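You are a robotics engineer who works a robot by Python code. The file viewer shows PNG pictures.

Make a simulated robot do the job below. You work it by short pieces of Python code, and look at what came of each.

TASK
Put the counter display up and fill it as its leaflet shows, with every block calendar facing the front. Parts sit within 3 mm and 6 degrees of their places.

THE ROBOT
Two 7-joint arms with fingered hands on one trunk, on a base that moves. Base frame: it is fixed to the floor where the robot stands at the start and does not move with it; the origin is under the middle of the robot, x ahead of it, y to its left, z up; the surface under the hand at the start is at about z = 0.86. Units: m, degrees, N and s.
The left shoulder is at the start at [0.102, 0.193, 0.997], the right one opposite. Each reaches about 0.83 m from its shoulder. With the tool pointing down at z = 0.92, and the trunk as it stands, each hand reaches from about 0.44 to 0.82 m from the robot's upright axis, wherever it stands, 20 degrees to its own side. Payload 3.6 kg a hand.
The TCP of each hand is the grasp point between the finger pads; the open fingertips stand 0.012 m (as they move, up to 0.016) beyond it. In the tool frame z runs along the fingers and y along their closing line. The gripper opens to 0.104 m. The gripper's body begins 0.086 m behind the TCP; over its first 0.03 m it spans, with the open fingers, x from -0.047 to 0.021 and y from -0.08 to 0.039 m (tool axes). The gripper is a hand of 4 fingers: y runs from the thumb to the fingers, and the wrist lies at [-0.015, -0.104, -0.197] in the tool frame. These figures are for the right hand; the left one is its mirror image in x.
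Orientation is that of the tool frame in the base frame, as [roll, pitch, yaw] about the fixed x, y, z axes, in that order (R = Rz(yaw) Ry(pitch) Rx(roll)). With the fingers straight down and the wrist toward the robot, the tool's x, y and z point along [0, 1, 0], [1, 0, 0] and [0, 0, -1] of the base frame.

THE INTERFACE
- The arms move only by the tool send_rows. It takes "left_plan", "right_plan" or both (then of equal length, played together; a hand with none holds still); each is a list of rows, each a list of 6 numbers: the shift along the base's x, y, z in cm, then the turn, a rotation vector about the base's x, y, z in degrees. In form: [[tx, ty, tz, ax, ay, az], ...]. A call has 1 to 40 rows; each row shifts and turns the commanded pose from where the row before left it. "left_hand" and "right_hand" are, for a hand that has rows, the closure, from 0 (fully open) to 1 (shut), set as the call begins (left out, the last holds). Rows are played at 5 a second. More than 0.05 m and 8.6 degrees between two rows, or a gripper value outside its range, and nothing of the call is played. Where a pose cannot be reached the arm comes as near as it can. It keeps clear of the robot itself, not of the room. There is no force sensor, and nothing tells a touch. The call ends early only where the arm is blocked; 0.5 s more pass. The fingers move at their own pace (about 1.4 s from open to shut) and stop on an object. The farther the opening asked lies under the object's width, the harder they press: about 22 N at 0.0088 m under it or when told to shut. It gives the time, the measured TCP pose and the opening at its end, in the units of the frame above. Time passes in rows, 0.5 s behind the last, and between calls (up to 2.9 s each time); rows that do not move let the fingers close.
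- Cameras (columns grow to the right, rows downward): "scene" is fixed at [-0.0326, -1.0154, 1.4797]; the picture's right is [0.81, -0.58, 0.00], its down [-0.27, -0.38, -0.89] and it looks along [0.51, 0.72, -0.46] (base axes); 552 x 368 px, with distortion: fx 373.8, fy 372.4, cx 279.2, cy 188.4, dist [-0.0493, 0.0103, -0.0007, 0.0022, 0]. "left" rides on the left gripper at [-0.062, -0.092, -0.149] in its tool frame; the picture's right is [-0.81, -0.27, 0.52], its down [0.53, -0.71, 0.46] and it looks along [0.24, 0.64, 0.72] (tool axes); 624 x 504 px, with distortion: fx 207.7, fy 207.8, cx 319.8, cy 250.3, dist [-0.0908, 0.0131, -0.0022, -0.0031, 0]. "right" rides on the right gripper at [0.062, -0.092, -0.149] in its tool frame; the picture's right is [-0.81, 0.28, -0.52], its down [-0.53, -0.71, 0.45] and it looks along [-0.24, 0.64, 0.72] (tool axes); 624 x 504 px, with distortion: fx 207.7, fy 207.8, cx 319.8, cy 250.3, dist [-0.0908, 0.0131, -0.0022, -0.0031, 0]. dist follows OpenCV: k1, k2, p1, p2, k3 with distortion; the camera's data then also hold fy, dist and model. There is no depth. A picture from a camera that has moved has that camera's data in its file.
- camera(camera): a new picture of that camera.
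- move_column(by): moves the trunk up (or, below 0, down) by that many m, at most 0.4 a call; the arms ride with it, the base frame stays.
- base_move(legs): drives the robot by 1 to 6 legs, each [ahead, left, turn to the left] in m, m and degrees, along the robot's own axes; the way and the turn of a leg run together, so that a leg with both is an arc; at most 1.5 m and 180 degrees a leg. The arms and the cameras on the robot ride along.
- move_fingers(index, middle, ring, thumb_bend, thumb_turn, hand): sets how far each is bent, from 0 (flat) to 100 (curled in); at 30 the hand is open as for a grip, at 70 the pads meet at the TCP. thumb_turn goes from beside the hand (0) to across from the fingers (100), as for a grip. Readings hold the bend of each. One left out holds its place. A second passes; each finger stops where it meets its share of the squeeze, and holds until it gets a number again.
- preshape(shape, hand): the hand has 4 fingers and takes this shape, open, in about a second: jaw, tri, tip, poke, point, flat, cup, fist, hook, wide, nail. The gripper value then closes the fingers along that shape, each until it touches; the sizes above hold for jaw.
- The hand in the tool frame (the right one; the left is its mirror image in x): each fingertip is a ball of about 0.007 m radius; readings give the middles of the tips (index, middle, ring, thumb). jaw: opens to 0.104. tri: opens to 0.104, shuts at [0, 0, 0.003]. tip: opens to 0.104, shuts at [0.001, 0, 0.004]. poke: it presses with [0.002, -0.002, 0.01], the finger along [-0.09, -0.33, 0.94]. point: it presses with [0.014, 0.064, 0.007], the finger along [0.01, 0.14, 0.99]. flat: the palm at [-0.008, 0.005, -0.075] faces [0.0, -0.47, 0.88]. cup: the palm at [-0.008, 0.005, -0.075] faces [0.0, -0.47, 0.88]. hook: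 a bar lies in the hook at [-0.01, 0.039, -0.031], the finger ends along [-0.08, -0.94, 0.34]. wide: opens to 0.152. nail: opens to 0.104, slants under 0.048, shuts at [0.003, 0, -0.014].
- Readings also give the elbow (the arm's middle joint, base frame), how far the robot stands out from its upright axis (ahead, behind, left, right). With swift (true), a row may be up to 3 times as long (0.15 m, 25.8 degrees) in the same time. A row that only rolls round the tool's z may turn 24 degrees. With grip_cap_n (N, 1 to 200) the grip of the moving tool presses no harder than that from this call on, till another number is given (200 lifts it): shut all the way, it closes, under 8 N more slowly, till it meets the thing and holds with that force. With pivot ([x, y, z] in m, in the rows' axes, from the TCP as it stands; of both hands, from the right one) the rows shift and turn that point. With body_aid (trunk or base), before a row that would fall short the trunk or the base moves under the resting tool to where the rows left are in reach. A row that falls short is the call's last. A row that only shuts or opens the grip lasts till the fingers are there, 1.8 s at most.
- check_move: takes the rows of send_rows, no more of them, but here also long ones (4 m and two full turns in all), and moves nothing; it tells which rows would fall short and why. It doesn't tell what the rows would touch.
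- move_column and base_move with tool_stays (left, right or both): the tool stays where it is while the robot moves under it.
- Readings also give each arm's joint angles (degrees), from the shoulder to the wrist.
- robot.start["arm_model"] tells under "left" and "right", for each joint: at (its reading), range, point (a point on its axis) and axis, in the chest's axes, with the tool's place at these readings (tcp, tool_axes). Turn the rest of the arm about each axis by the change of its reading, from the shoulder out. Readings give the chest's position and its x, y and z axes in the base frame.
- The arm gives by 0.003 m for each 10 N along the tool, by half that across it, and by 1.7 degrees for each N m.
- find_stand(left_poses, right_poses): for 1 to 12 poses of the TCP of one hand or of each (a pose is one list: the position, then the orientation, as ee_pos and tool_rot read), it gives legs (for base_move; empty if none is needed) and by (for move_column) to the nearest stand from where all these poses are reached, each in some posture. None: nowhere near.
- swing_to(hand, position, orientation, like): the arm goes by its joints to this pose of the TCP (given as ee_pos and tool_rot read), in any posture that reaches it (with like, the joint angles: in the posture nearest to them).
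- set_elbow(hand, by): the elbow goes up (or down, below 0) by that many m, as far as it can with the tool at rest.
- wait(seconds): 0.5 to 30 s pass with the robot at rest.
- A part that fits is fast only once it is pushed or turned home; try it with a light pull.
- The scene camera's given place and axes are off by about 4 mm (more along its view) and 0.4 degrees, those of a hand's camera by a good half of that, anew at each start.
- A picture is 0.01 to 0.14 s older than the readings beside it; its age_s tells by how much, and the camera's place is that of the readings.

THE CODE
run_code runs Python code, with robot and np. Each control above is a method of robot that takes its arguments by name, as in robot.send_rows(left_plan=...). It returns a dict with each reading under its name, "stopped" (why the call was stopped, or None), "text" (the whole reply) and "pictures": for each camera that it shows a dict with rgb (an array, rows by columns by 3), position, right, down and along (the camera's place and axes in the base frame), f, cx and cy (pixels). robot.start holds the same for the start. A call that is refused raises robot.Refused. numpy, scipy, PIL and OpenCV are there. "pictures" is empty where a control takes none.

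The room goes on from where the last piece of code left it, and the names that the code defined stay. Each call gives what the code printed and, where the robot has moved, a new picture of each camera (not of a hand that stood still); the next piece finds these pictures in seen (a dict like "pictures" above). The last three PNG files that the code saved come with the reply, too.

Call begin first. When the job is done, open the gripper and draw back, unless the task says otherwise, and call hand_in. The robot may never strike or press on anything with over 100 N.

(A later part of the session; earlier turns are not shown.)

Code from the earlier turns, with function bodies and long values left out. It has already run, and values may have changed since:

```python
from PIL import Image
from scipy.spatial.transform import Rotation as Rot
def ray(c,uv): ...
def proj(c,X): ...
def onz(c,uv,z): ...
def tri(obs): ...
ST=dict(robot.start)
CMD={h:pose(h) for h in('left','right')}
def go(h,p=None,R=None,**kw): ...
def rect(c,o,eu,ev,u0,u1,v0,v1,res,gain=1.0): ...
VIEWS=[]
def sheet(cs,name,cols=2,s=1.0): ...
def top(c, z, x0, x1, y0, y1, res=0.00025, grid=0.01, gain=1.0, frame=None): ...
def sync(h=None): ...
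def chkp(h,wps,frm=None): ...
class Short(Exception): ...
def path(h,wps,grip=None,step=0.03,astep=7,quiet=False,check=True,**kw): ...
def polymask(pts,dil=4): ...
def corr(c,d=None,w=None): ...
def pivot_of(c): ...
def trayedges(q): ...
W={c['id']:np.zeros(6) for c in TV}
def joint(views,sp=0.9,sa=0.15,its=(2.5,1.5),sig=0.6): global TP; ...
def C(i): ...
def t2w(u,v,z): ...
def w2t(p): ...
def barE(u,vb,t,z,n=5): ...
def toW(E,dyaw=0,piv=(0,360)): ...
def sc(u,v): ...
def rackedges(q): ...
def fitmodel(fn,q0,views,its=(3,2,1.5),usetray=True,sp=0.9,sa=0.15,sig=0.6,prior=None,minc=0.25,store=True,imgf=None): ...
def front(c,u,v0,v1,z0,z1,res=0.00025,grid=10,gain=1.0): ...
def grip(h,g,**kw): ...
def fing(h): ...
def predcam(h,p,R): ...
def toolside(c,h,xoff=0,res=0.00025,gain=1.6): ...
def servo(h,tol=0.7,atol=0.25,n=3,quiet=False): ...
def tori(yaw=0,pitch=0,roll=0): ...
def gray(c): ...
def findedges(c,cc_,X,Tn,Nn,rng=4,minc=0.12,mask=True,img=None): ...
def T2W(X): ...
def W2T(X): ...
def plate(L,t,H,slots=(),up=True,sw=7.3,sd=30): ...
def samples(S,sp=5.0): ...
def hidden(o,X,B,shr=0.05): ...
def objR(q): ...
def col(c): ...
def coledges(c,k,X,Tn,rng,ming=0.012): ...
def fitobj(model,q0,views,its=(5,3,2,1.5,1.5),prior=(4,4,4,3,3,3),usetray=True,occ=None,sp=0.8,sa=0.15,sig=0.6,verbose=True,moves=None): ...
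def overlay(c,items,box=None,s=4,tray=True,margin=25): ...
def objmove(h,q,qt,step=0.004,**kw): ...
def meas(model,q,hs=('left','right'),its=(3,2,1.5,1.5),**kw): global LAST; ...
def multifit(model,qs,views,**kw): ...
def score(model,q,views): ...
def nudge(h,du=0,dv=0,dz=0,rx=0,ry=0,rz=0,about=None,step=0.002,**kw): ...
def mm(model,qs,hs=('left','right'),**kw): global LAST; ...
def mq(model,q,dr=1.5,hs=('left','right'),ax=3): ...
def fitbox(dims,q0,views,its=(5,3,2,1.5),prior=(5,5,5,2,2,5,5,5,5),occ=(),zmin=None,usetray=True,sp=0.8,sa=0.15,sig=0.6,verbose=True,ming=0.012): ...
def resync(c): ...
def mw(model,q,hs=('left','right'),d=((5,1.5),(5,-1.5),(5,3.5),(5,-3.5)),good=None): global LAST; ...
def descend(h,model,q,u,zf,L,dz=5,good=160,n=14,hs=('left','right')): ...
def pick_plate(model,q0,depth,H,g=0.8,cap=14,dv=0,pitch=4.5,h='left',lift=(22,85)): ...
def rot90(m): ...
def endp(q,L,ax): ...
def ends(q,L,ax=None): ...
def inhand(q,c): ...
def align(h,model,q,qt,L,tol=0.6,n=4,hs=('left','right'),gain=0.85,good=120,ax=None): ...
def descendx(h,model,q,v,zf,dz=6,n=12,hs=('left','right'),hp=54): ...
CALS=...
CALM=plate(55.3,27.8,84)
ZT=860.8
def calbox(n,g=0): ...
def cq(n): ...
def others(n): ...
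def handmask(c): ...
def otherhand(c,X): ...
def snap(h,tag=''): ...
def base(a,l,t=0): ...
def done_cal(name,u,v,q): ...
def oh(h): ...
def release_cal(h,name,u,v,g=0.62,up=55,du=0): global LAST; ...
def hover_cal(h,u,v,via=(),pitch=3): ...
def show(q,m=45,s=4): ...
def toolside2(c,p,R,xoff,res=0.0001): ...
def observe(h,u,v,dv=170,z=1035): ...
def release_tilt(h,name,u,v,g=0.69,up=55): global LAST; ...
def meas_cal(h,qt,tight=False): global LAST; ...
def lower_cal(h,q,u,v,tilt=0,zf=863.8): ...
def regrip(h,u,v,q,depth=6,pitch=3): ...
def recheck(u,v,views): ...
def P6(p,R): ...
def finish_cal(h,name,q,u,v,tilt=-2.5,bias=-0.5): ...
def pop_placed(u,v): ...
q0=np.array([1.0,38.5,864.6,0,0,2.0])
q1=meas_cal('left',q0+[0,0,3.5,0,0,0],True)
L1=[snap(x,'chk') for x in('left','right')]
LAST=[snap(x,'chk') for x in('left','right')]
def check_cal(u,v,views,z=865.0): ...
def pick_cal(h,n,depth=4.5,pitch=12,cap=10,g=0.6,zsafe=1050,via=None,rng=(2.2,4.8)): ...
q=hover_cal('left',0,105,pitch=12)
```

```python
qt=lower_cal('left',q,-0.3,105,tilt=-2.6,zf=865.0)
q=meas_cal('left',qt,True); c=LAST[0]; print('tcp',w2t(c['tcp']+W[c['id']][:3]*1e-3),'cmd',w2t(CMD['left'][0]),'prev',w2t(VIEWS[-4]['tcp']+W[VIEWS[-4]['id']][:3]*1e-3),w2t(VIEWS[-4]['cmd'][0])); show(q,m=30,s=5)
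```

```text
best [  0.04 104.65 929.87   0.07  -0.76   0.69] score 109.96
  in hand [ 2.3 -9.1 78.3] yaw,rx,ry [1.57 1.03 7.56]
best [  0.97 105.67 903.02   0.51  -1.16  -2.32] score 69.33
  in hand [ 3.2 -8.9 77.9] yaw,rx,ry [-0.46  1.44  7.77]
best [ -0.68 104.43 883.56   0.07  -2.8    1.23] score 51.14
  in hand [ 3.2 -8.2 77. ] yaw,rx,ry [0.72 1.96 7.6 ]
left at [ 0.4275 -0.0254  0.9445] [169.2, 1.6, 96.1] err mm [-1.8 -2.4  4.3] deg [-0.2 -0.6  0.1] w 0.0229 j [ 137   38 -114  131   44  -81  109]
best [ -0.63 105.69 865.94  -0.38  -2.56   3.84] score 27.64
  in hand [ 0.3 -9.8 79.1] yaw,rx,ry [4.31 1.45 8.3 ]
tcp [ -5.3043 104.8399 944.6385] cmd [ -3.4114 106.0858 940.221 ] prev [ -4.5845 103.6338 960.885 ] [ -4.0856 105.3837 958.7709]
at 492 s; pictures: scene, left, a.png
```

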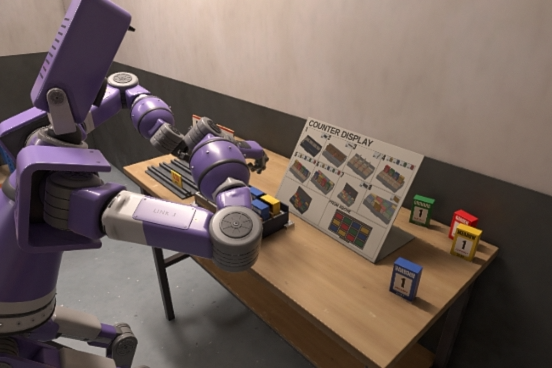

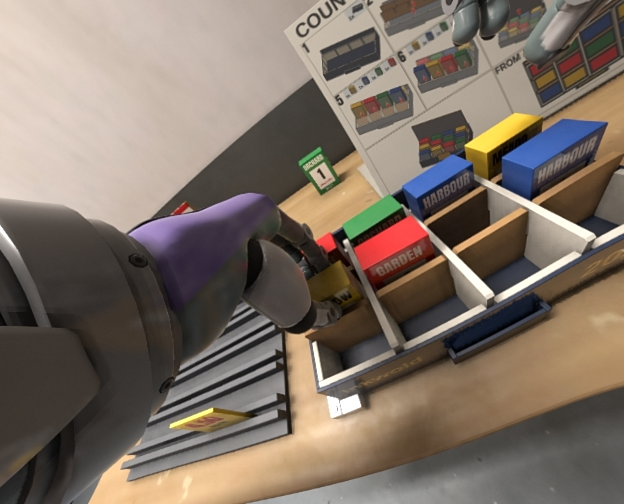

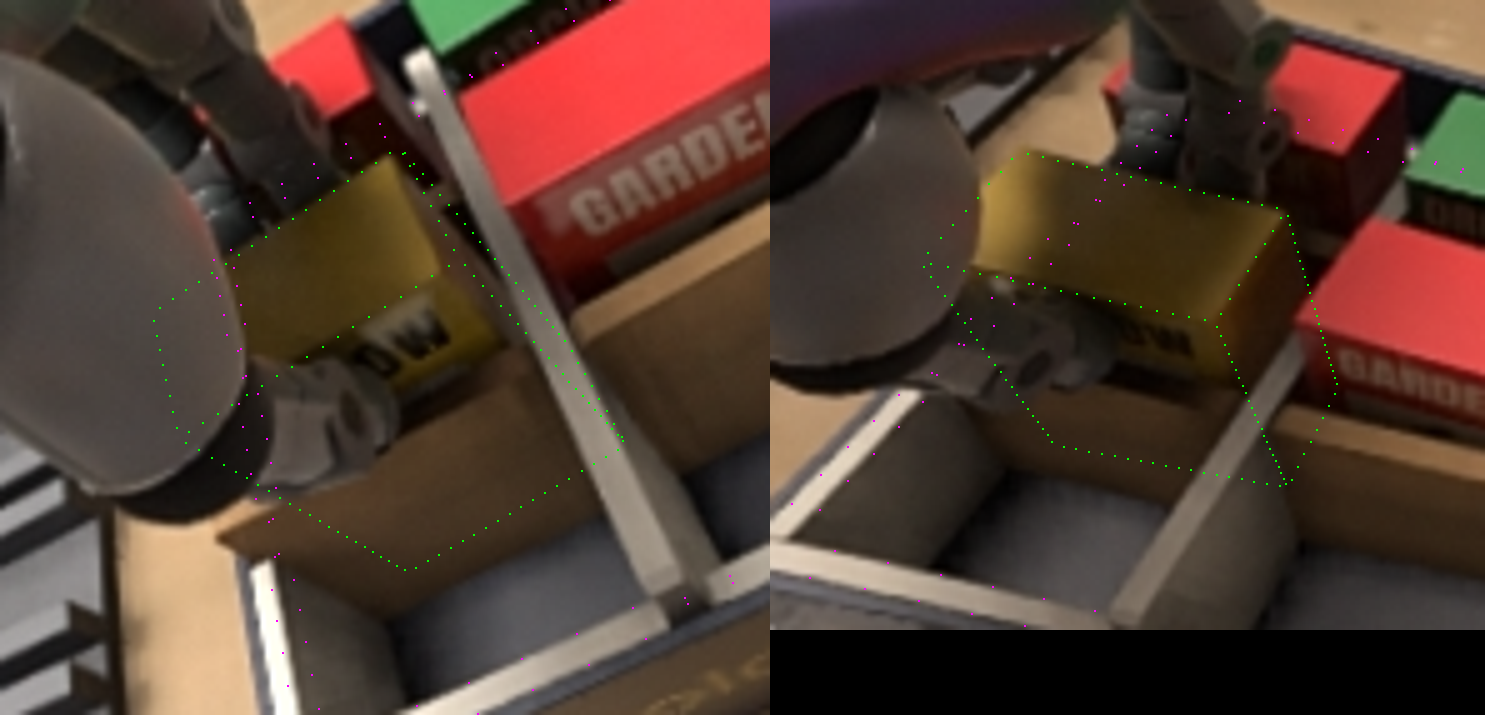

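```python
nudge('left',dz=0.8)
q=release_tilt('left','Y2',0,105); show(q); recheck(42,105,LAST)
```

```text
left at [ 0.4276 -0.0254  0.9445] [169.2, 1.6, 96.1] err mm [-1.7 -2.4  3.5] deg [-0.2 -0.6  0.1] w 0.0228 j [ 137   38 -114  131   44  -81  109]
left tri w 0.0309 [58.0, 58.0, 100.0, 59.0, 100.0] [[-0.0092, 0.0228, 0.0038], [0.0091, 0.0218, 0.0033], [0.0249, -0.0041, -0.0666], [-0.0002, -0.0252, 0.0032]]
best [  1.07 106.11 864.97   0.     0.     1.42] score 68.03
CELL 0 105 off [ 1.1  1.1 -0.   0.   0.   1.4]
best [ 43.17 105.16 864.97   0.    -0.     0.78] score 79.27
CELL 42 105 off [ 1.2  0.2 -0.   0.  -0.   0.8]
at 496 s; pictures: scene, left, a.png
```

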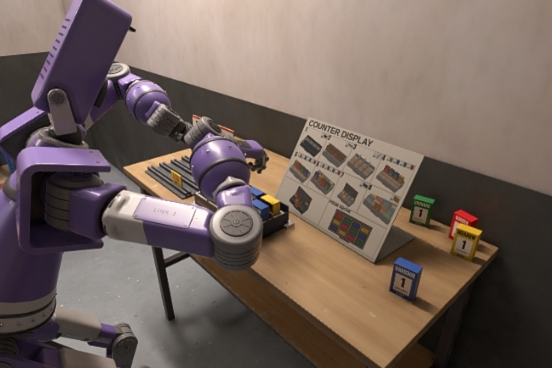

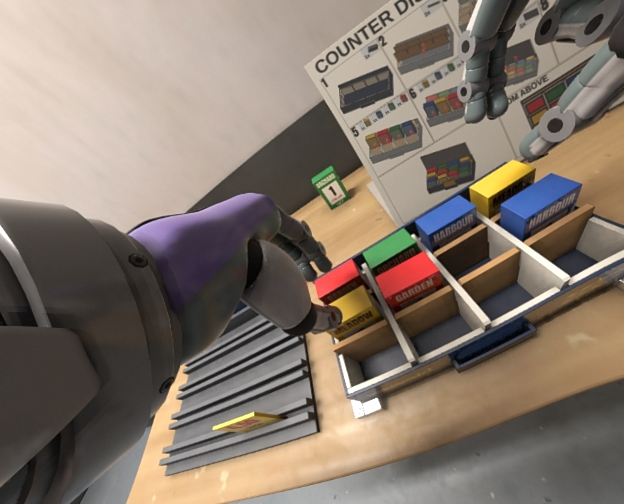

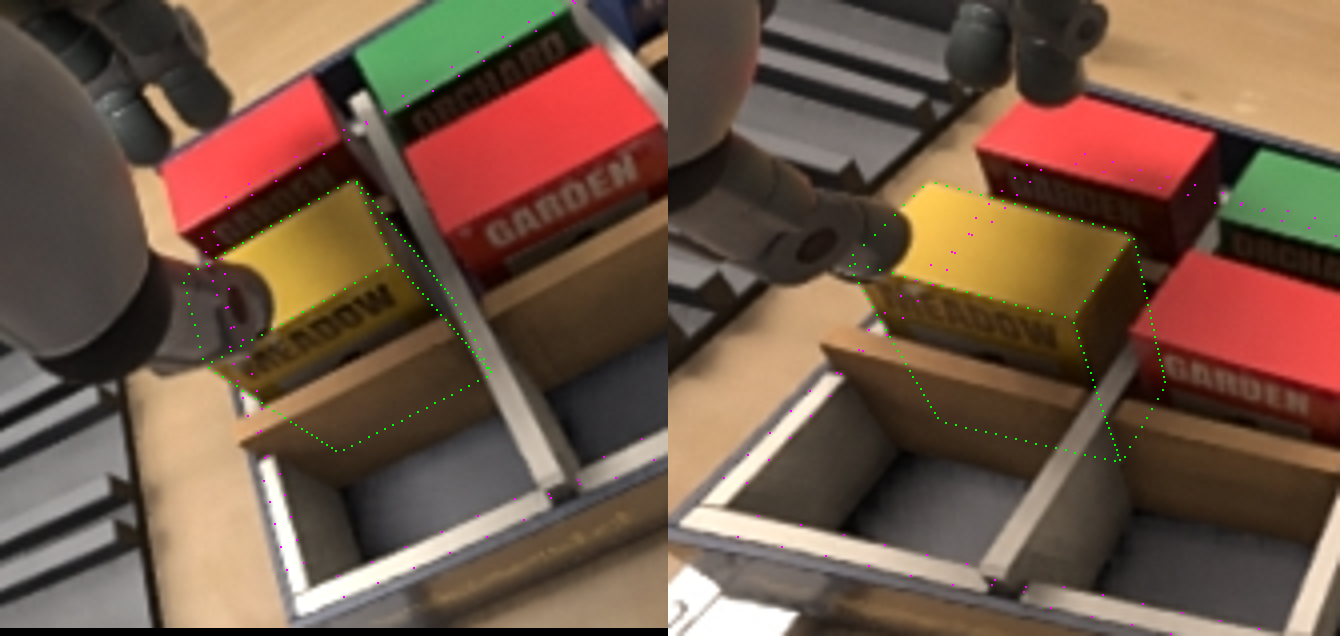

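```python
for k,v in ST.items():
    if k not in('pictures','text'): print(k,v)
print(CALS)
print(t2w(*CALS['G1'][:2],945))
print(len(VIEWS))
```

```text
stopped None
clock 496.5
left_ee_pos [0.4279, -0.0243, 0.9969]
left_tool_rot [169.7, 1.7, 96.0]
left_gripper_width 0.0314
left_shape tri
left_bend [57.0, 57.0, 95.0, 58.0, 100.0]
left_fingertips [[-0.0092, 0.0228, 0.0038], [0.0095, 0.0238, 0.0036], [0.0247, -0.0064, -0.0555], [0.0008, -0.0231, 0.0032]]
left_joint angles [144.3, 39.4, -109.1, 131.3, 54.1, -81.5, 104.1]
left_elbow [0.245, 0.2574, 1.2367]
right_ee_pos [0.4523, -0.1991, 1.0378]
right_tool_rot [164.7, -15.1, 90.5]
right_gripper_width 0.0311
right_shape tri
right_bend [57.0, 57.0, 95.0, 58.0, 100.0]
right_fingertips [[0.01, 0.0229, 0.0042], [-0.0095, 0.0231, 0.0042], [-0.0253, -0.0072, -0.0551], [0.0003, -0.0241, 0.0026]]
right_joint angles [103.6, 48.3, -60.1, 131.3, 44.2, -86.1, 80.2]
right_elbow [0.2273, -0.5179, 1.0884]
trunk travel left (down, up) [-0.378, 0.158]
robot x, y, heading [-0.0692, -0.1127, -0.1]
stands out [0.572, 0.266, 0.439, 0.481]
chest position [-0.0101, -0.1097, 1.151]
chest axes [[0.8646, -0.0001, -0.5024], [0.0001, 1.0, 0.0], [0.5024, 0.0, 0.8646]]
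arm_model {'left': {'at': [152.77, 56.0, -55.4, 110.52, 92.02, -115.17, 52.9], 'range': [[-66.0, 170.0], [-23.0, 147.0], [-147.0, 147.0], [2.0, 144.0], [-164.0, 164.0], [-115.0, 115.0], [-172.0, 172.0]], 'point': [[0.02, 0.1246, 0.0], [0.02, 0.1926, 0.0], [0.044, 0.2702, 0.0465], [0.0942, 0.4378, 0.1804], [0.0743, 0.3893, 0.2616], [0.0214, 0.2479, 0.3864], [0.0746, 0.2479, 0.3722]], 'axis': [[0.0, -1.0, 0.0], [-0.8892, 0.0, 0.4576], [-0.2559, -0.829, -0.4972], [0.9473, -0.3175, 0.0419], [0.2701, 0.7217, -0.6373], [-0.2054, -0.6034, -0.7705], [-0.9662, -0.0001, 0.2577]], 'slides': [False, False, False, False, False, False, False], 'tcp': [0.2253, 0.2329, 0.2955], 'tool_axes': [[-0.0001, 1.0, -0.0002], [0.7873, 0.0002, 0.6166], [0.6166, -0.0001, -0.7873]]}, 'right': {'at': [158.43, 34.77, -60.02, 83.54, -99.2, 115.16, -134.76], 'range': [[-66.0, 170.0], [-23.0, 147.0], [-147.0, 147.0], [2.0, 144.0], [-164.0, 164.0], [-115.0, 115.0], [-172.0, 172.0]], 'point': [[0.02, -0.1246, 0.0], [0.02, -0.1926, 0.0], [0.0483, -0.246, 0.0715], [0.106, -0.3498, 0.2571], [0.0928, -0.3094, 0.3439], [0.0444, -0.1835, 0.4859], [0.0976, -0.1835, 0.4718]], 'axis': [[0.0, -1.0, 0.0], [0.93, 0.0, -0.3676], [0.302, -0.5702, 0.764], [-0.9103, -0.4105, 0.0534], [-0.2474, 0.6429, 0.7249], [-0.1821, 0.704, -0.6865], [0.9665, -0.0002, -0.2565]], 'slides': [False, False, False, False, False, False, False], 'tcp': [0.2484, -0.1685, 0.3953], 'tool_axes': [[0.0001, 1.0, -0.0002], [0.7865, 0.0, 0.6175], [0.6175, -0.0002, -0.7865]]}}
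right joints allow a turn about the tool's z of [90.0, -240.0]
left hand out of reach, approached as far as the arm can row 7 (row 7: the arm would meet the robot's body; short by 0.015 m and 0.0 degrees)
left joints allow a turn about the tool's z of [250.0, -80.0]
{'G1': [np.float64(337.48952299192985), np.float64(56.830598461948945), np.float64(-3.874334778528663)], 'B3': [np.float64(78.63631112612681), np.float64(-532.567119432722), np.float64(7.142029911250885)]}
[ 0.7736 -0.0327  0.945 ]
371
at 496 s; pictures: none, as the robot has not moved
```

```python
path('left',[(t2w(-5,105,1050),tori(0,12),0.015)],quiet=True)
path('right',[(t2w(-40,-200,1040),None,0.025)],quiet=True)
base(0.09,0)
u,v,a=CALS['G1']
print(chkp('left',[(t2w(230,75,1040),tori(a,12)),(t2w(u,v,1020),tori(a,12)),(t2w(u,v,940),None),(t2w(u,v,1050),None)]))
```

```text
right at [ 0.4297 -0.3345  1.0418] [164.7, -15.1, 90.4] err mm [ 1.5 -3.2  1.8] deg [ 0.1 -0.3  0.3] w 0.0311 j [ 94  78 -51 134  59 -64  66]
base [0.0231, -0.1115, 0.1] L [  85.   96. 1050.] R [  53. -213. 1043.]
every row is in reach
at 501 s; pictures: scene, right, left
```

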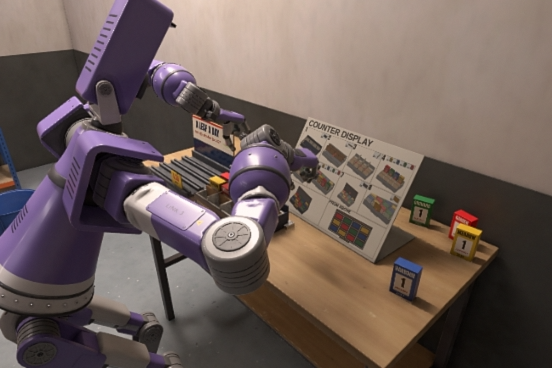

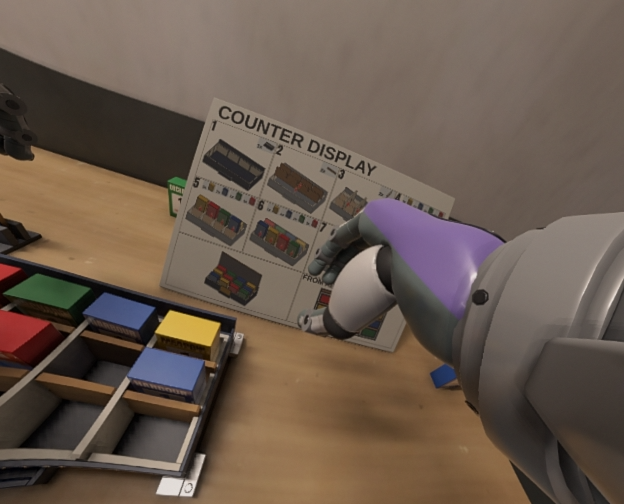

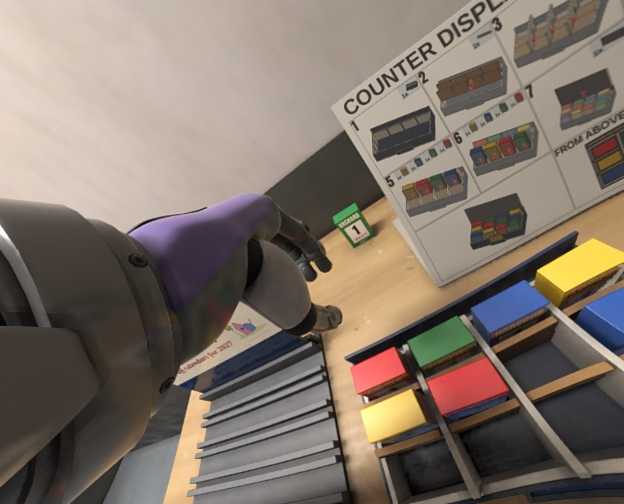

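```python
u,v,a=CALS['G1']
path('left',[(t2w(230,80,1045),tori(a,12)),(t2w(u,v+10,1030),tori(a,12),0.02)],quiet=True)
print(ST['left_elbow'])
```

```text
[0.3949, 0.1533, 1.2073]
at 503 s; pictures: scene, left
```

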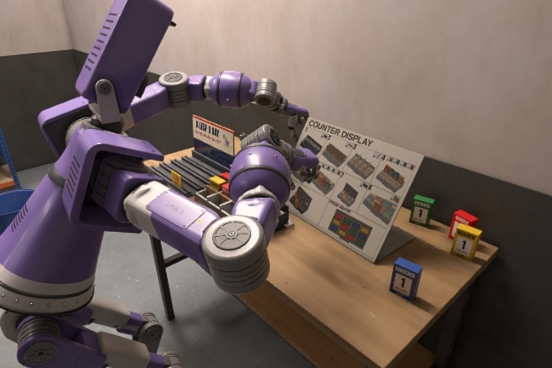

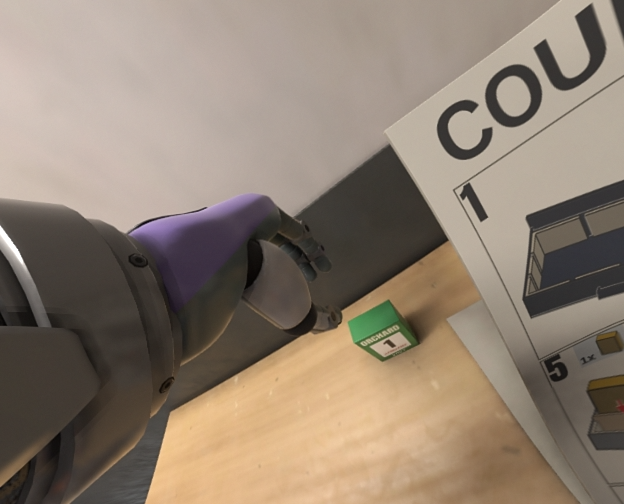

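```python
c=snap('left','g1'); cc=C(c); print('cam',np.round(w2t(cc['position'])))
for p in ([285,-7,1127],[137,-7,863],[230,-7,1030]):
    print(p,proj(cc,t2w(*p)))
```

```text
cam [ 216.   15. 1153.]
[285, -7, 1127] [[372.3684 137.6831]]
[137, -7, 863] [[752.7761 697.0711]]
[230, -7, 1030] [[514.651  371.1713]]
at 503 s; pictures: none, as the robot has not moved
```

```python
pick_cal('left','G1',depth=4.2,rng=(2.2,4.5))
```

```text
best [334.6   56.72 860.73   0.01  -0.03  -4.65] score 54.1
best [338.68  57.2  862.55  -0.6   -1.32  -4.51] score 56.19
  in hand [ -0.3 -13.2  85.1] yaw,rx,ry [ 0.11 -0.1  10.5 ]
  grip depth -2.1 w 0.0227
best [336.03  58.48 869.3    0.46  -1.76  -2.22] score 48.89
  in hand [ -0.2 -13.7  70.9] yaw,rx,ry [ 2.31  0.9  10.1 ]
  grip depth 11.8 w 0.0235
best [340.24  55.99 862.36  -1.34  -3.25  -3.91] score 55.25
  in hand [ -0.4 -11.2  86.8] yaw,rx,ry [ 0.73 -0.72  8.41]
  grip depth -3.6 w 0.0232
left tri w 0.0232 [62.0, 62.0, 100.0, 60.0, 100.0] [[-0.0083, 0.0182, 0.0043], [0.0092, 0.0166, 0.0045], [0.0248, -0.005, -0.0652], [-0.0002, -0.0212, 0.0031]]
at 523 s; pictures: scene, left
```

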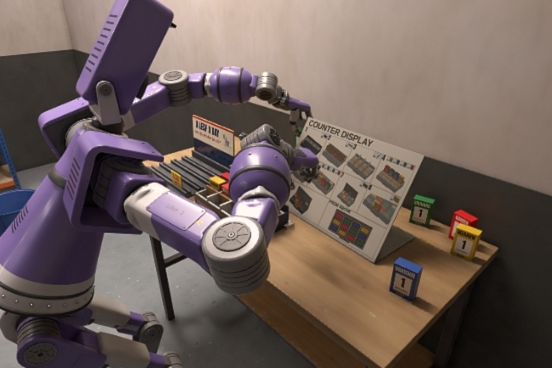

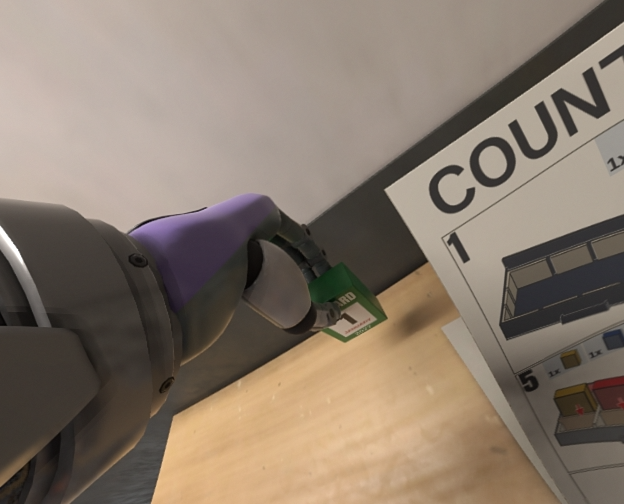

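```python
path('left',[(t2w(250,85,1050),tori(0,12),0.012),(t2w(160,85,1050),tori(0,12),0.012)],quiet=True); fing('left')
```

```text
left tri w 0.0231 [62.0, 62.0, 100.0, 60.0, 100.0] [[-0.0086, 0.0172, 0.004], [0.0092, 0.0166, 0.0045], [0.0251, -0.0044, -0.0649], [0.0007, -0.0207, 0.003]]
at 527 s; pictures: scene, left
```

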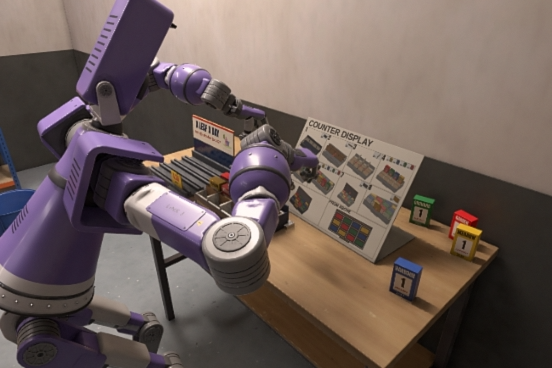

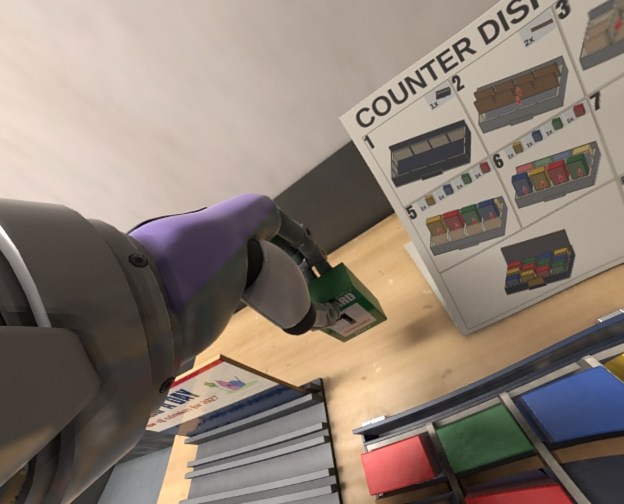

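```python
base(-0.092,0)
observe('right',0,-35,dv=175)
q=hover_cal('left',0,-35,pitch=12); show(q)
```

```text
base [-0.0726, -0.1094, 0.3] L [  68.   96. 1050.] R [ -41. -202. 1042.]
best [  6.55 -36.28 957.5   -1.43  -4.56   0.77] score 113.92
  in hand [-1.7 -9.9 80.6] yaw,rx,ry [ 0.95 -0.93  7.31]
at 531 s; pictures: scene, right, left, a.png
```

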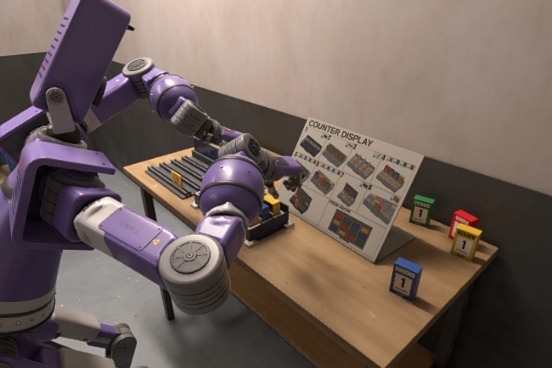

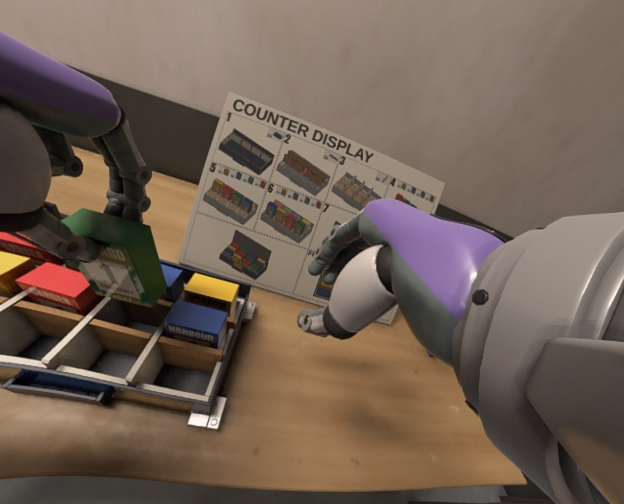

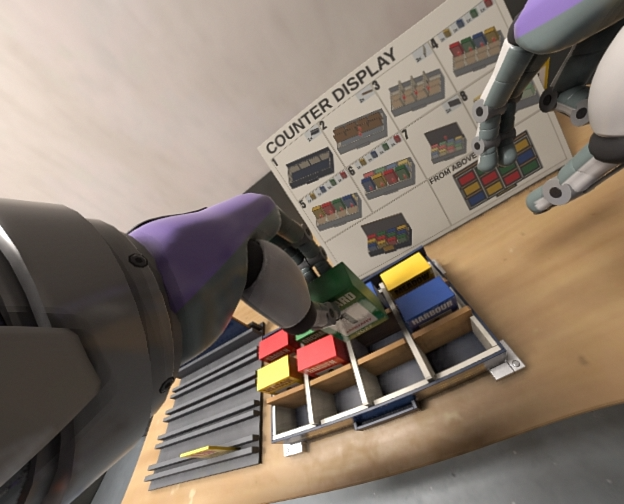

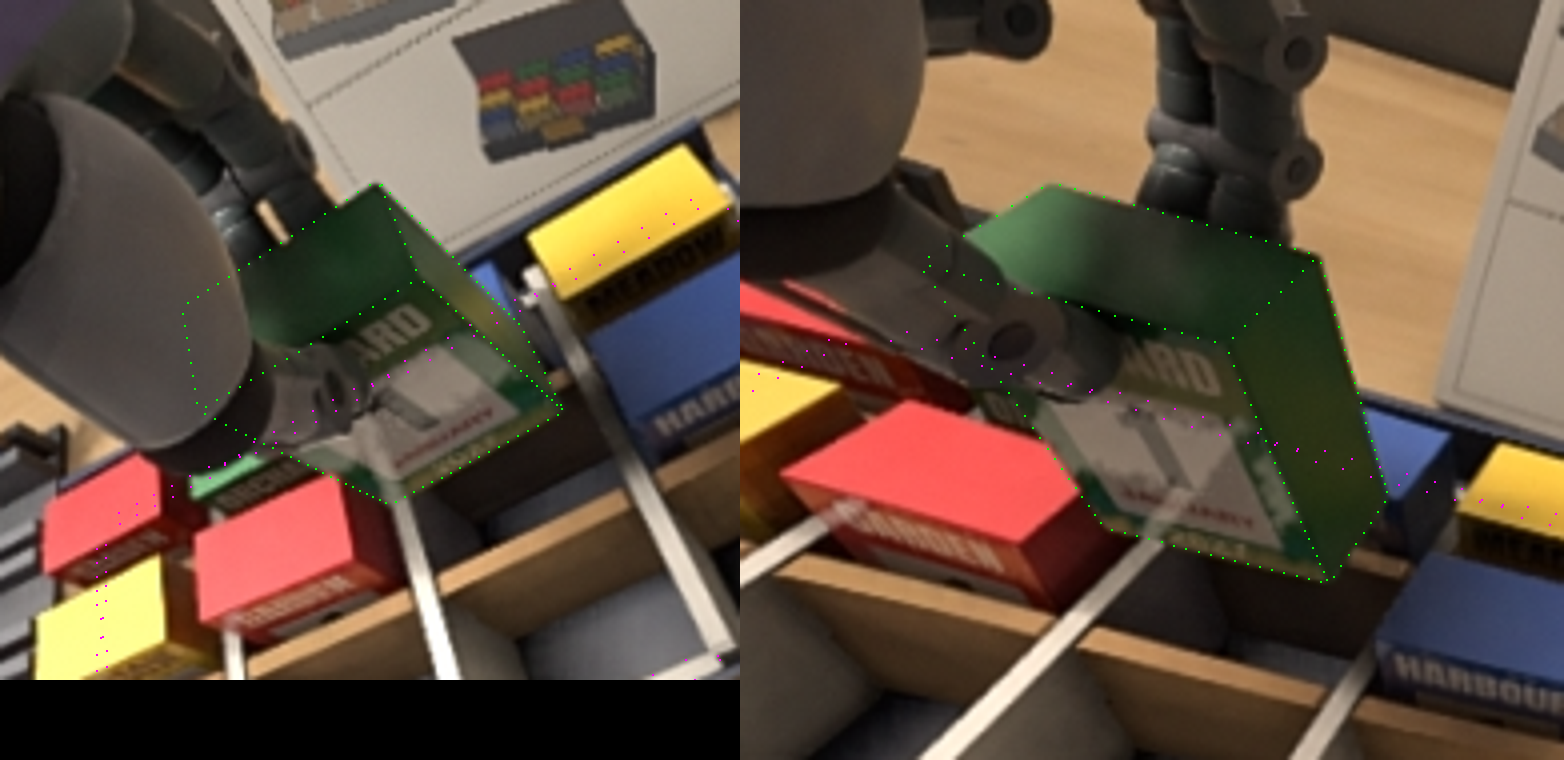

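```python
q=finish_cal('left','G1',q,0,-35,tilt=-2.5,bias=-0.8)
```

```text
best [ -0.71 -35.96 930.45  -0.11  -0.57  -0.01] score 116.68
  in hand [-1.9 -9.6 80.6] yaw,rx,ry [ 0.88 -1.11  6.91]
best [ -1.54 -32.86 902.34   1.82  -0.79   0.04] score 70.83
  in hand [-0.3 -9.2 80.3] yaw,rx,ry [1.15 0.3  7.06]
best [ -1.8  -35.1  903.6    0.28  -0.99   0.23] score 74.34
  in hand [-0.2 -9.8 79.4] yaw,rx,ry [1.32 0.55 7.3 ]
best [  0.07 -34.66 880.05  -0.45  -2.47   0.03] score 50.52
  in hand [ 0.2 -9.3 81.9] yaw,rx,ry [1.12 0.46 7.63]
best [ -0.82 -35.31 867.23   0.05  -2.64   0.97] score 39.71
  in hand [ -0.1 -10.3  80.6] yaw,rx,ry [2.05 0.51 7.67]
left tri w 0.0303 [59.0, 59.0, 100.0, 58.0, 100.0] [[-0.0089, 0.0225, 0.0041], [0.0086, 0.0212, 0.0036], [0.0251, -0.0044, -0.0649], [-0.0001, -0.0244, 0.003]]
best [ -0.17 -34.81 865.01  -0.     0.     0.81] score 70.11
CELL 0 -35 off [-0.2  0.2  0.  -0.   0.   0.8]
best [ 42.28 -34.4  865.    -0.    -0.    -0.8 ] score 72.16
CELL 42 -35 off [ 0.3  0.6 -0.  -0.  -0.  -0.8]
at 542 s; pictures: scene, left, a.png
```

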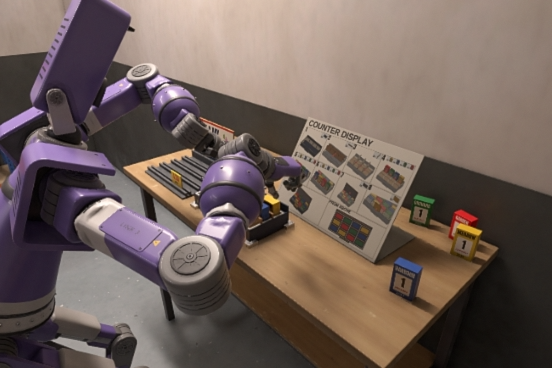

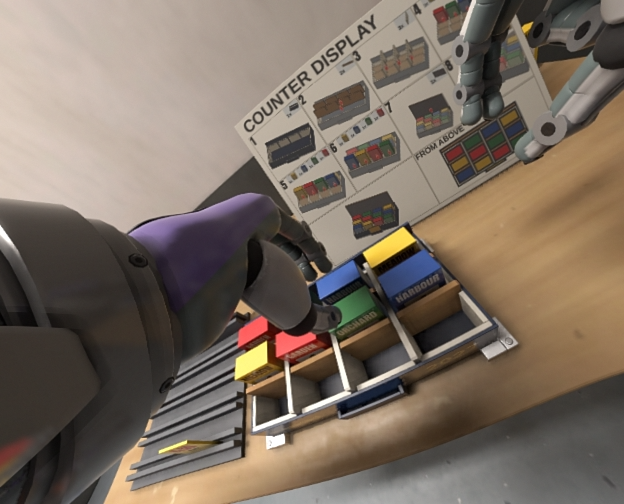

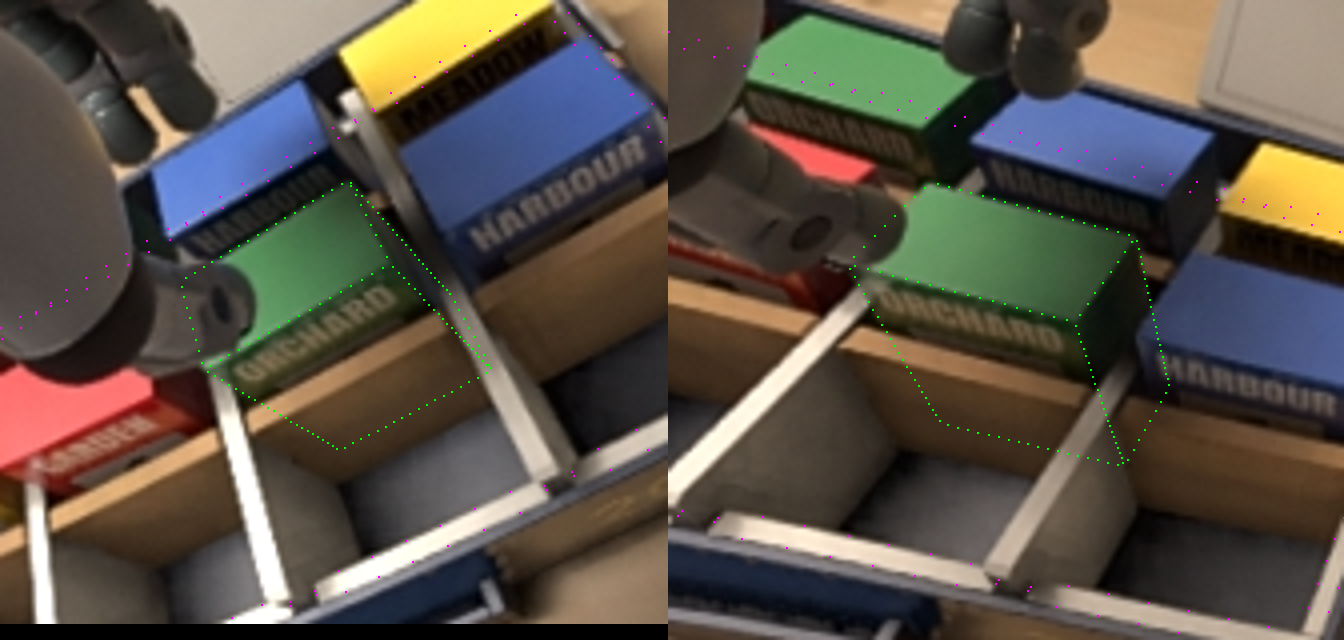

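```python
path('left',[(t2w(-5,-35,1060),tori(0,12),0.02),(t2w(-30,120,1070),None,0.03)],quiet=True)
path('right',[(t2w(-2,-210,1060),None,0.02)],quiet=True)
base(0.06,-0.36)
```

```text
base [-0.0114, -0.4697, -0.1] L [  -9. -241. 1070.] R [  18. -571. 1060.]
at 549 s; pictures: scene, right, left
```

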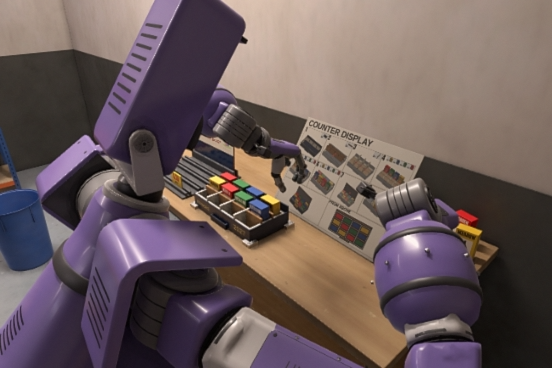

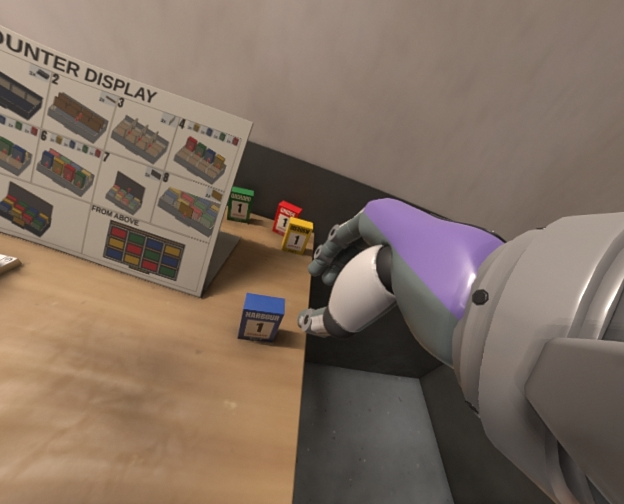

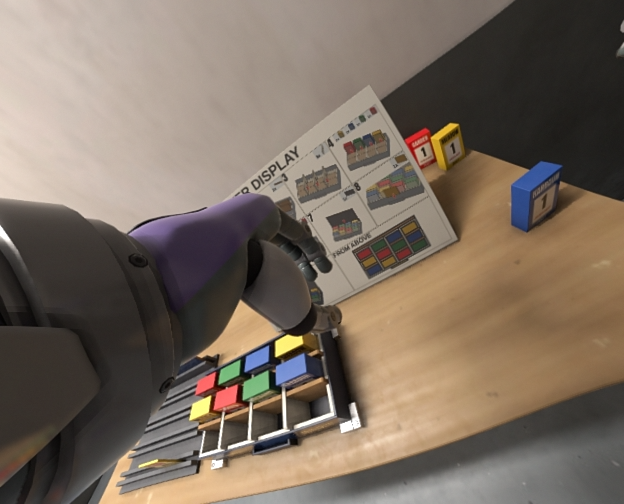

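```python
vA=snap('right','far'); vL=snap('left','far')
path('right',[(t2w(170,-600,1060),tori(-7,12))],quiet=True)
vB=snap('right','far')
def crop(c,x0,y0,x1,y1,s=4):
    return Image.fromarray(c['rgb'][y0:y1,x0:x1]).resize(((x1-x0)*s,(y1-y0)*s),Image.BICUBIC)
crop(vA,190,100,350,350,4).save('a.png'); crop(vL,350,70,580,260,4).save('b.png')
```

```text
at 551 s; pictures: scene, right, a.png, b.png
```

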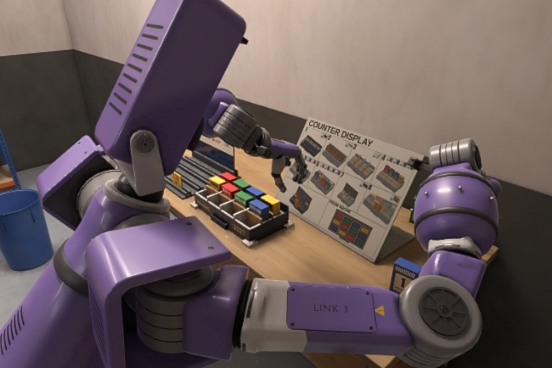

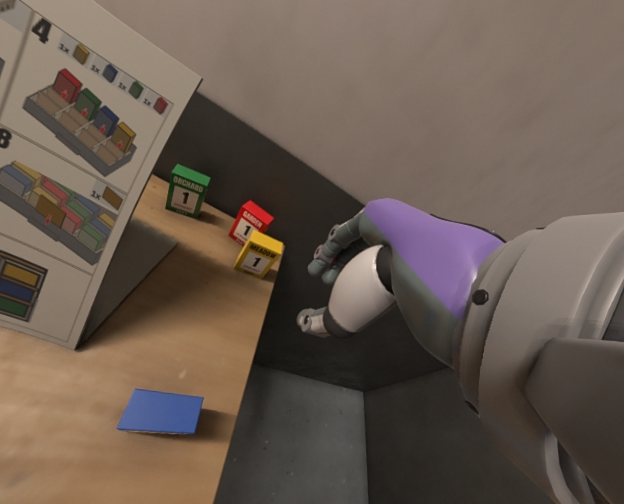

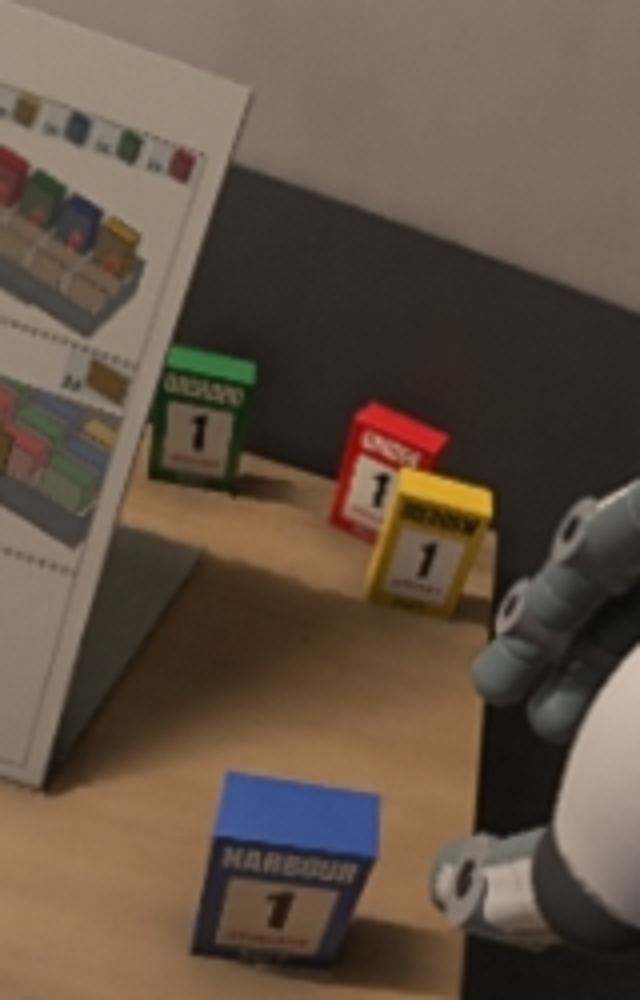

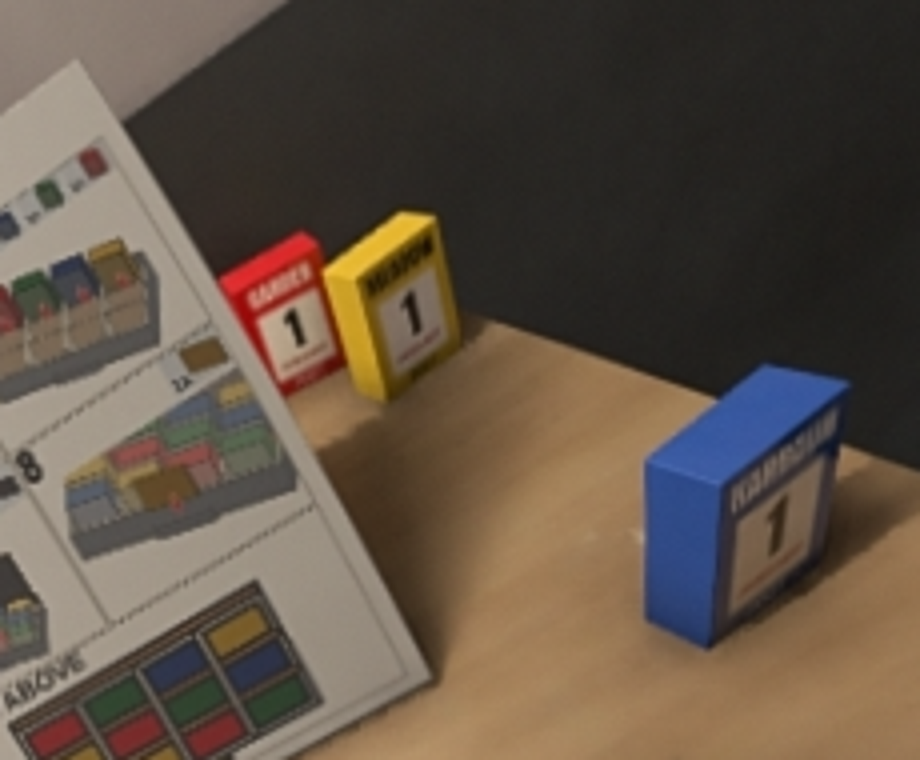

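```python
cA,cB,cL=C(vA),C(vB),C(vL)
pa=lambda x,y:(190+x/4-0.4,100+y/4-0.4); pl=lambda x,y:(350+x/4-0.4,70+y/4-0.4)
X,e=tri([(cA,pa(253,90)),(cL,pl(78,60)),(cB,(202,78))]); print('leaflet top right',np.round(w2t(X)),X,e)
X,e=tri([(cA,pa(46,790)),(cL,pl(435,682)),(cB,(77,349))]); print('leaflet bottom right',np.round(w2t(X)),X,e)
X,e=tri([(cA,pa(205,550)),(cB,(178,243))]); print('leaflet foot rear',np.round(w2t(X)),X,e)
for n,(p1,p2) in dict(G3=((150,478),(235,492)),Y3=((368,598),(452,615))).items():
    a=w2t(onz(cA,pa(*p1),0.8608)); b=w2t(onz(cA,pa(*p2),0.8608)); print(n,np.round(a),np.round(b))
for n,(p1,p2) in dict(R3=((356,417),(436,452)),G3=((165,366),(255,383)),Y3=((398,491),(493,511))).items():
    a=w2t(onz(cA,pa(*p1),0.9448)); b=w2t(onz(cA,pa(*p2),0.9448)); print(n,'top',np.round(a),np.round(b))
crop(vB,150,140,310,300,5).save('a.png')
```

```text
leaflet top right [ 269. -432. 1126.] [ 0.7615 -0.5263  1.1257] [0.4, 1.1, 2.0]
leaflet bottom right [ 119. -425.  860.] [ 0.612  -0.5366  0.8604] [0.5, 1.2, 1.4]
leaflet foot rear [ 307. -436.  865.] [ 0.7998 -0.5254  0.8652] [0.1, 0.1]
G3 [ 369. -379.  861.] [ 382. -432.  861.]
Y3 [ 312. -538.  861.] [ 320. -593.  861.]
R3 top [ 380. -498.  945.] [ 368. -552.  945.]
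G3 top [ 366. -382.  945.] [ 381. -433.  945.]
Y3 top [ 309. -536.  945.] [ 320. -592.  945.]
at 551 s; pictures: a.png
```

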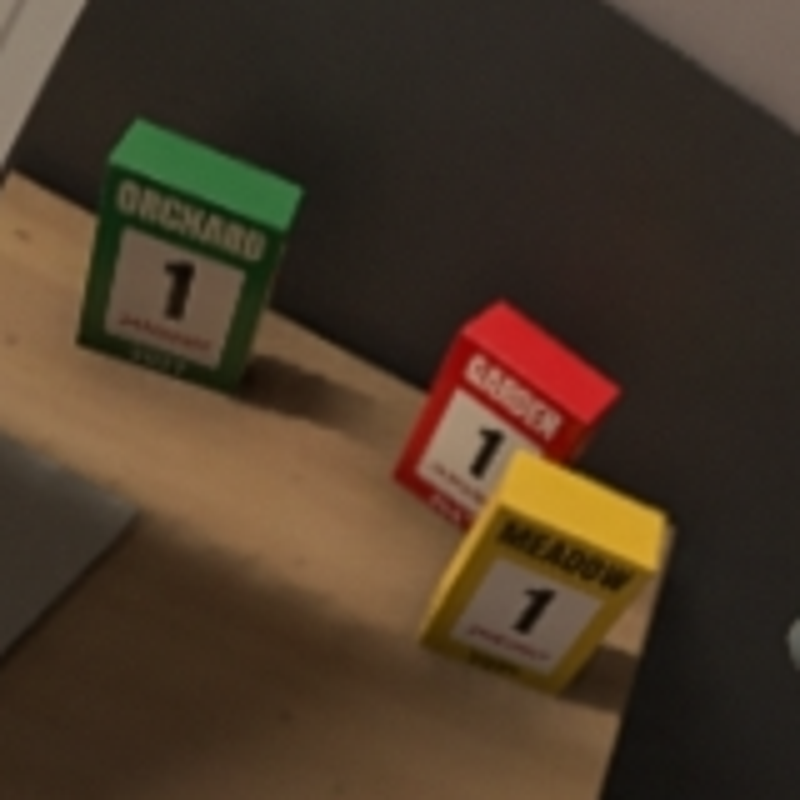

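```python
CALS['G3']=[388,-403,15.]; CALS['Y3']=[329,-562.5,10.]; CALS['R3']=[387.5,-528,-12.5]
for n in('G3','Y3','R3','B3'):
    vs=[vA,vB] if n=='G3' else [vA,vB,vL]
    for c in vs: W[c['id']]=np.zeros(6)
    q=multifit(CALM,[cq(n)+d for d in(np.zeros(6),[3,0,0,0,0,0],[-3,0,0,0,0,0],[0,0,0,0,0,4],[0,0,0,0,0,-4])],vs,its=(4,3,2,1.5),prior=(4,4,0.3,0.1,0.1,4),usetray=False,occ=others(n))
    CALS[n]=[q[0],q[1],q[5]]; print(n,np.round(CALS[n],1),t2w(q[0],q[1],945))
overlay(vB,[(CALM,cq(n)) for n in('G3','Y3','R3')],s=5,margin=15).save('a.png')
```

```text
best [ 386.64 -400.96  860.89   -0.      0.     14.7 ] score 145.2
G3 [ 386.6 -401.    14.7] [ 0.8751 -0.4818  0.945 ]
best [ 325.11 -562.32  860.9    -0.     -0.01    5.45] score 253.61
Y3 [ 325.1 -562.3    5.5] [ 0.8325 -0.6492  0.945 ]
best [ 386.48 -526.85  860.91   -0.02   -0.    -11.85] score 164.28
R3 [ 386.5 -526.8  -11.8] [ 0.8894 -0.6069  0.945 ]
best [  78.97 -532.45  860.85   -0.01    0.07    6.71] score 203.29
B3 [  79.  -532.5    6.7] [ 0.5846 -0.6478  0.945 ]
at 551 s; pictures: a.png
```

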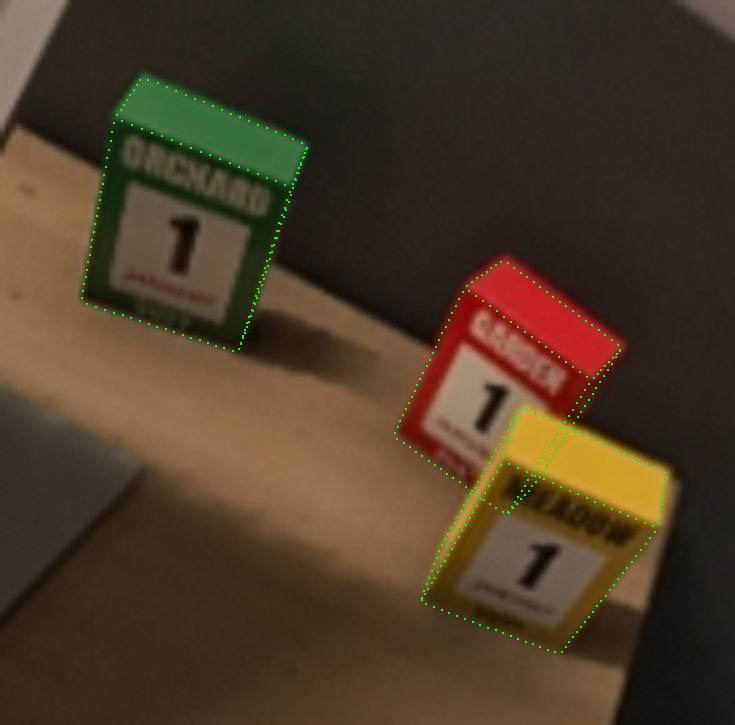

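```python
print('front edge',[np.round(onz(cL,p,0.8608),3) for p in((620,383),(450,425),(290,478))])
print('right edge',[np.round(onz(cB,p,0.8608),3) for p in((216,500),(253,365),(284,245))])
print('back edge',[np.round(onz(cB,p,0.8608),3) for p in((153,175),(232,216))])
# wall: dado line seen from three views
def planeof(c,p1,p2):
    o,d1=ray(c,p1); _,d2=ray(c,p2); n=np.cross(d1,d2); return o,n/np.linalg.norm(n)
P=[planeof(cA,pa(235,165),pa(635,308)),planeof(cB,(198,93),(364,203)),planeof(cL,pl(125,120),pl(285,2))]
cs=seen['scene']; cs=dict(cs); cs.setdefault('dist',[-0.0493,0.0103,-0.0007,0.0022,0])
P.append(planeof(cs,(75,50),(550,193)))
for y in(-0.4,-0.7):
    A=np.array([[n[0],n[2]] for o,n in P]); b=np.array([n@o-n[1]*y for o,n in P]); print(y,np.linalg.lstsq(A,b,rcond=None)[0], A@np.linalg.lstsq(A,b,rcond=None)[0]-b)
print('floor corner',np.round(onz(cB,(364,390),0),3),np.round(onz(cB,(255,365),0),3),np.round(onz(cB,(370,500),0),3))
def pose6(p,R): return list(map(float,p))+list(map(float,R.as_euler('xyz',degrees=True)))
for n,R in(('Y3',tori(5.5,12)),('R3',tori(-11.8,5,20)),('G3',tori(14.7,0,45)),('G3',tori(14.7,0,-45))):
    p=t2w(CALS[n][0],CALS[n][1],935); print(n,np.round(R.apply([0,0,1]),2),robot.find_stand(right_poses=[pose6(p,R)])['text'][:300])
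```

```text
front edge [array([ 0.369, -0.568,  0.861]), array([ 0.365, -0.403,  0.861]), array([ 0.332, -0.162,  0.861])]
right edge [array([ 0.535, -0.743,  0.861]), array([ 0.678, -0.727,  0.861]), array([ 0.95 , -0.69 ,  0.861])]
back edge [array([ 0.913, -0.386,  0.861]), array([ 0.938, -0.557,  0.861])]
-0.4 [0.9453 1.0432] [ 0.0006 -0.     -0.0006  0.    ]
-0.7 [0.9779 1.0464] [ 0.0009  0.0018 -0.0016 -0.0011]
floor corner [ 1.096 -1.755  0.   ] [ 0.979 -0.961  0.   ] [ 0.543 -1.82   0.   ]
Y3 [ 0.2   0.04 -0.98] legs: [[0.15, 0.0, 0.0]]
by: 0.0
R3 [ 0.12  0.33 -0.94] legs: [[0.225, 0.0, 0.0]]
by: 0.0
G3 [-0.26  0.66 -0.71] legs: [[0.3, 0.075, 0.0]]
by: 0.0
G3 [ 0.26 -0.66 -0.71] legs: [[0.225, 0.075, 0.0]]
by: 0.0
at 551 s; pictures: scene
```

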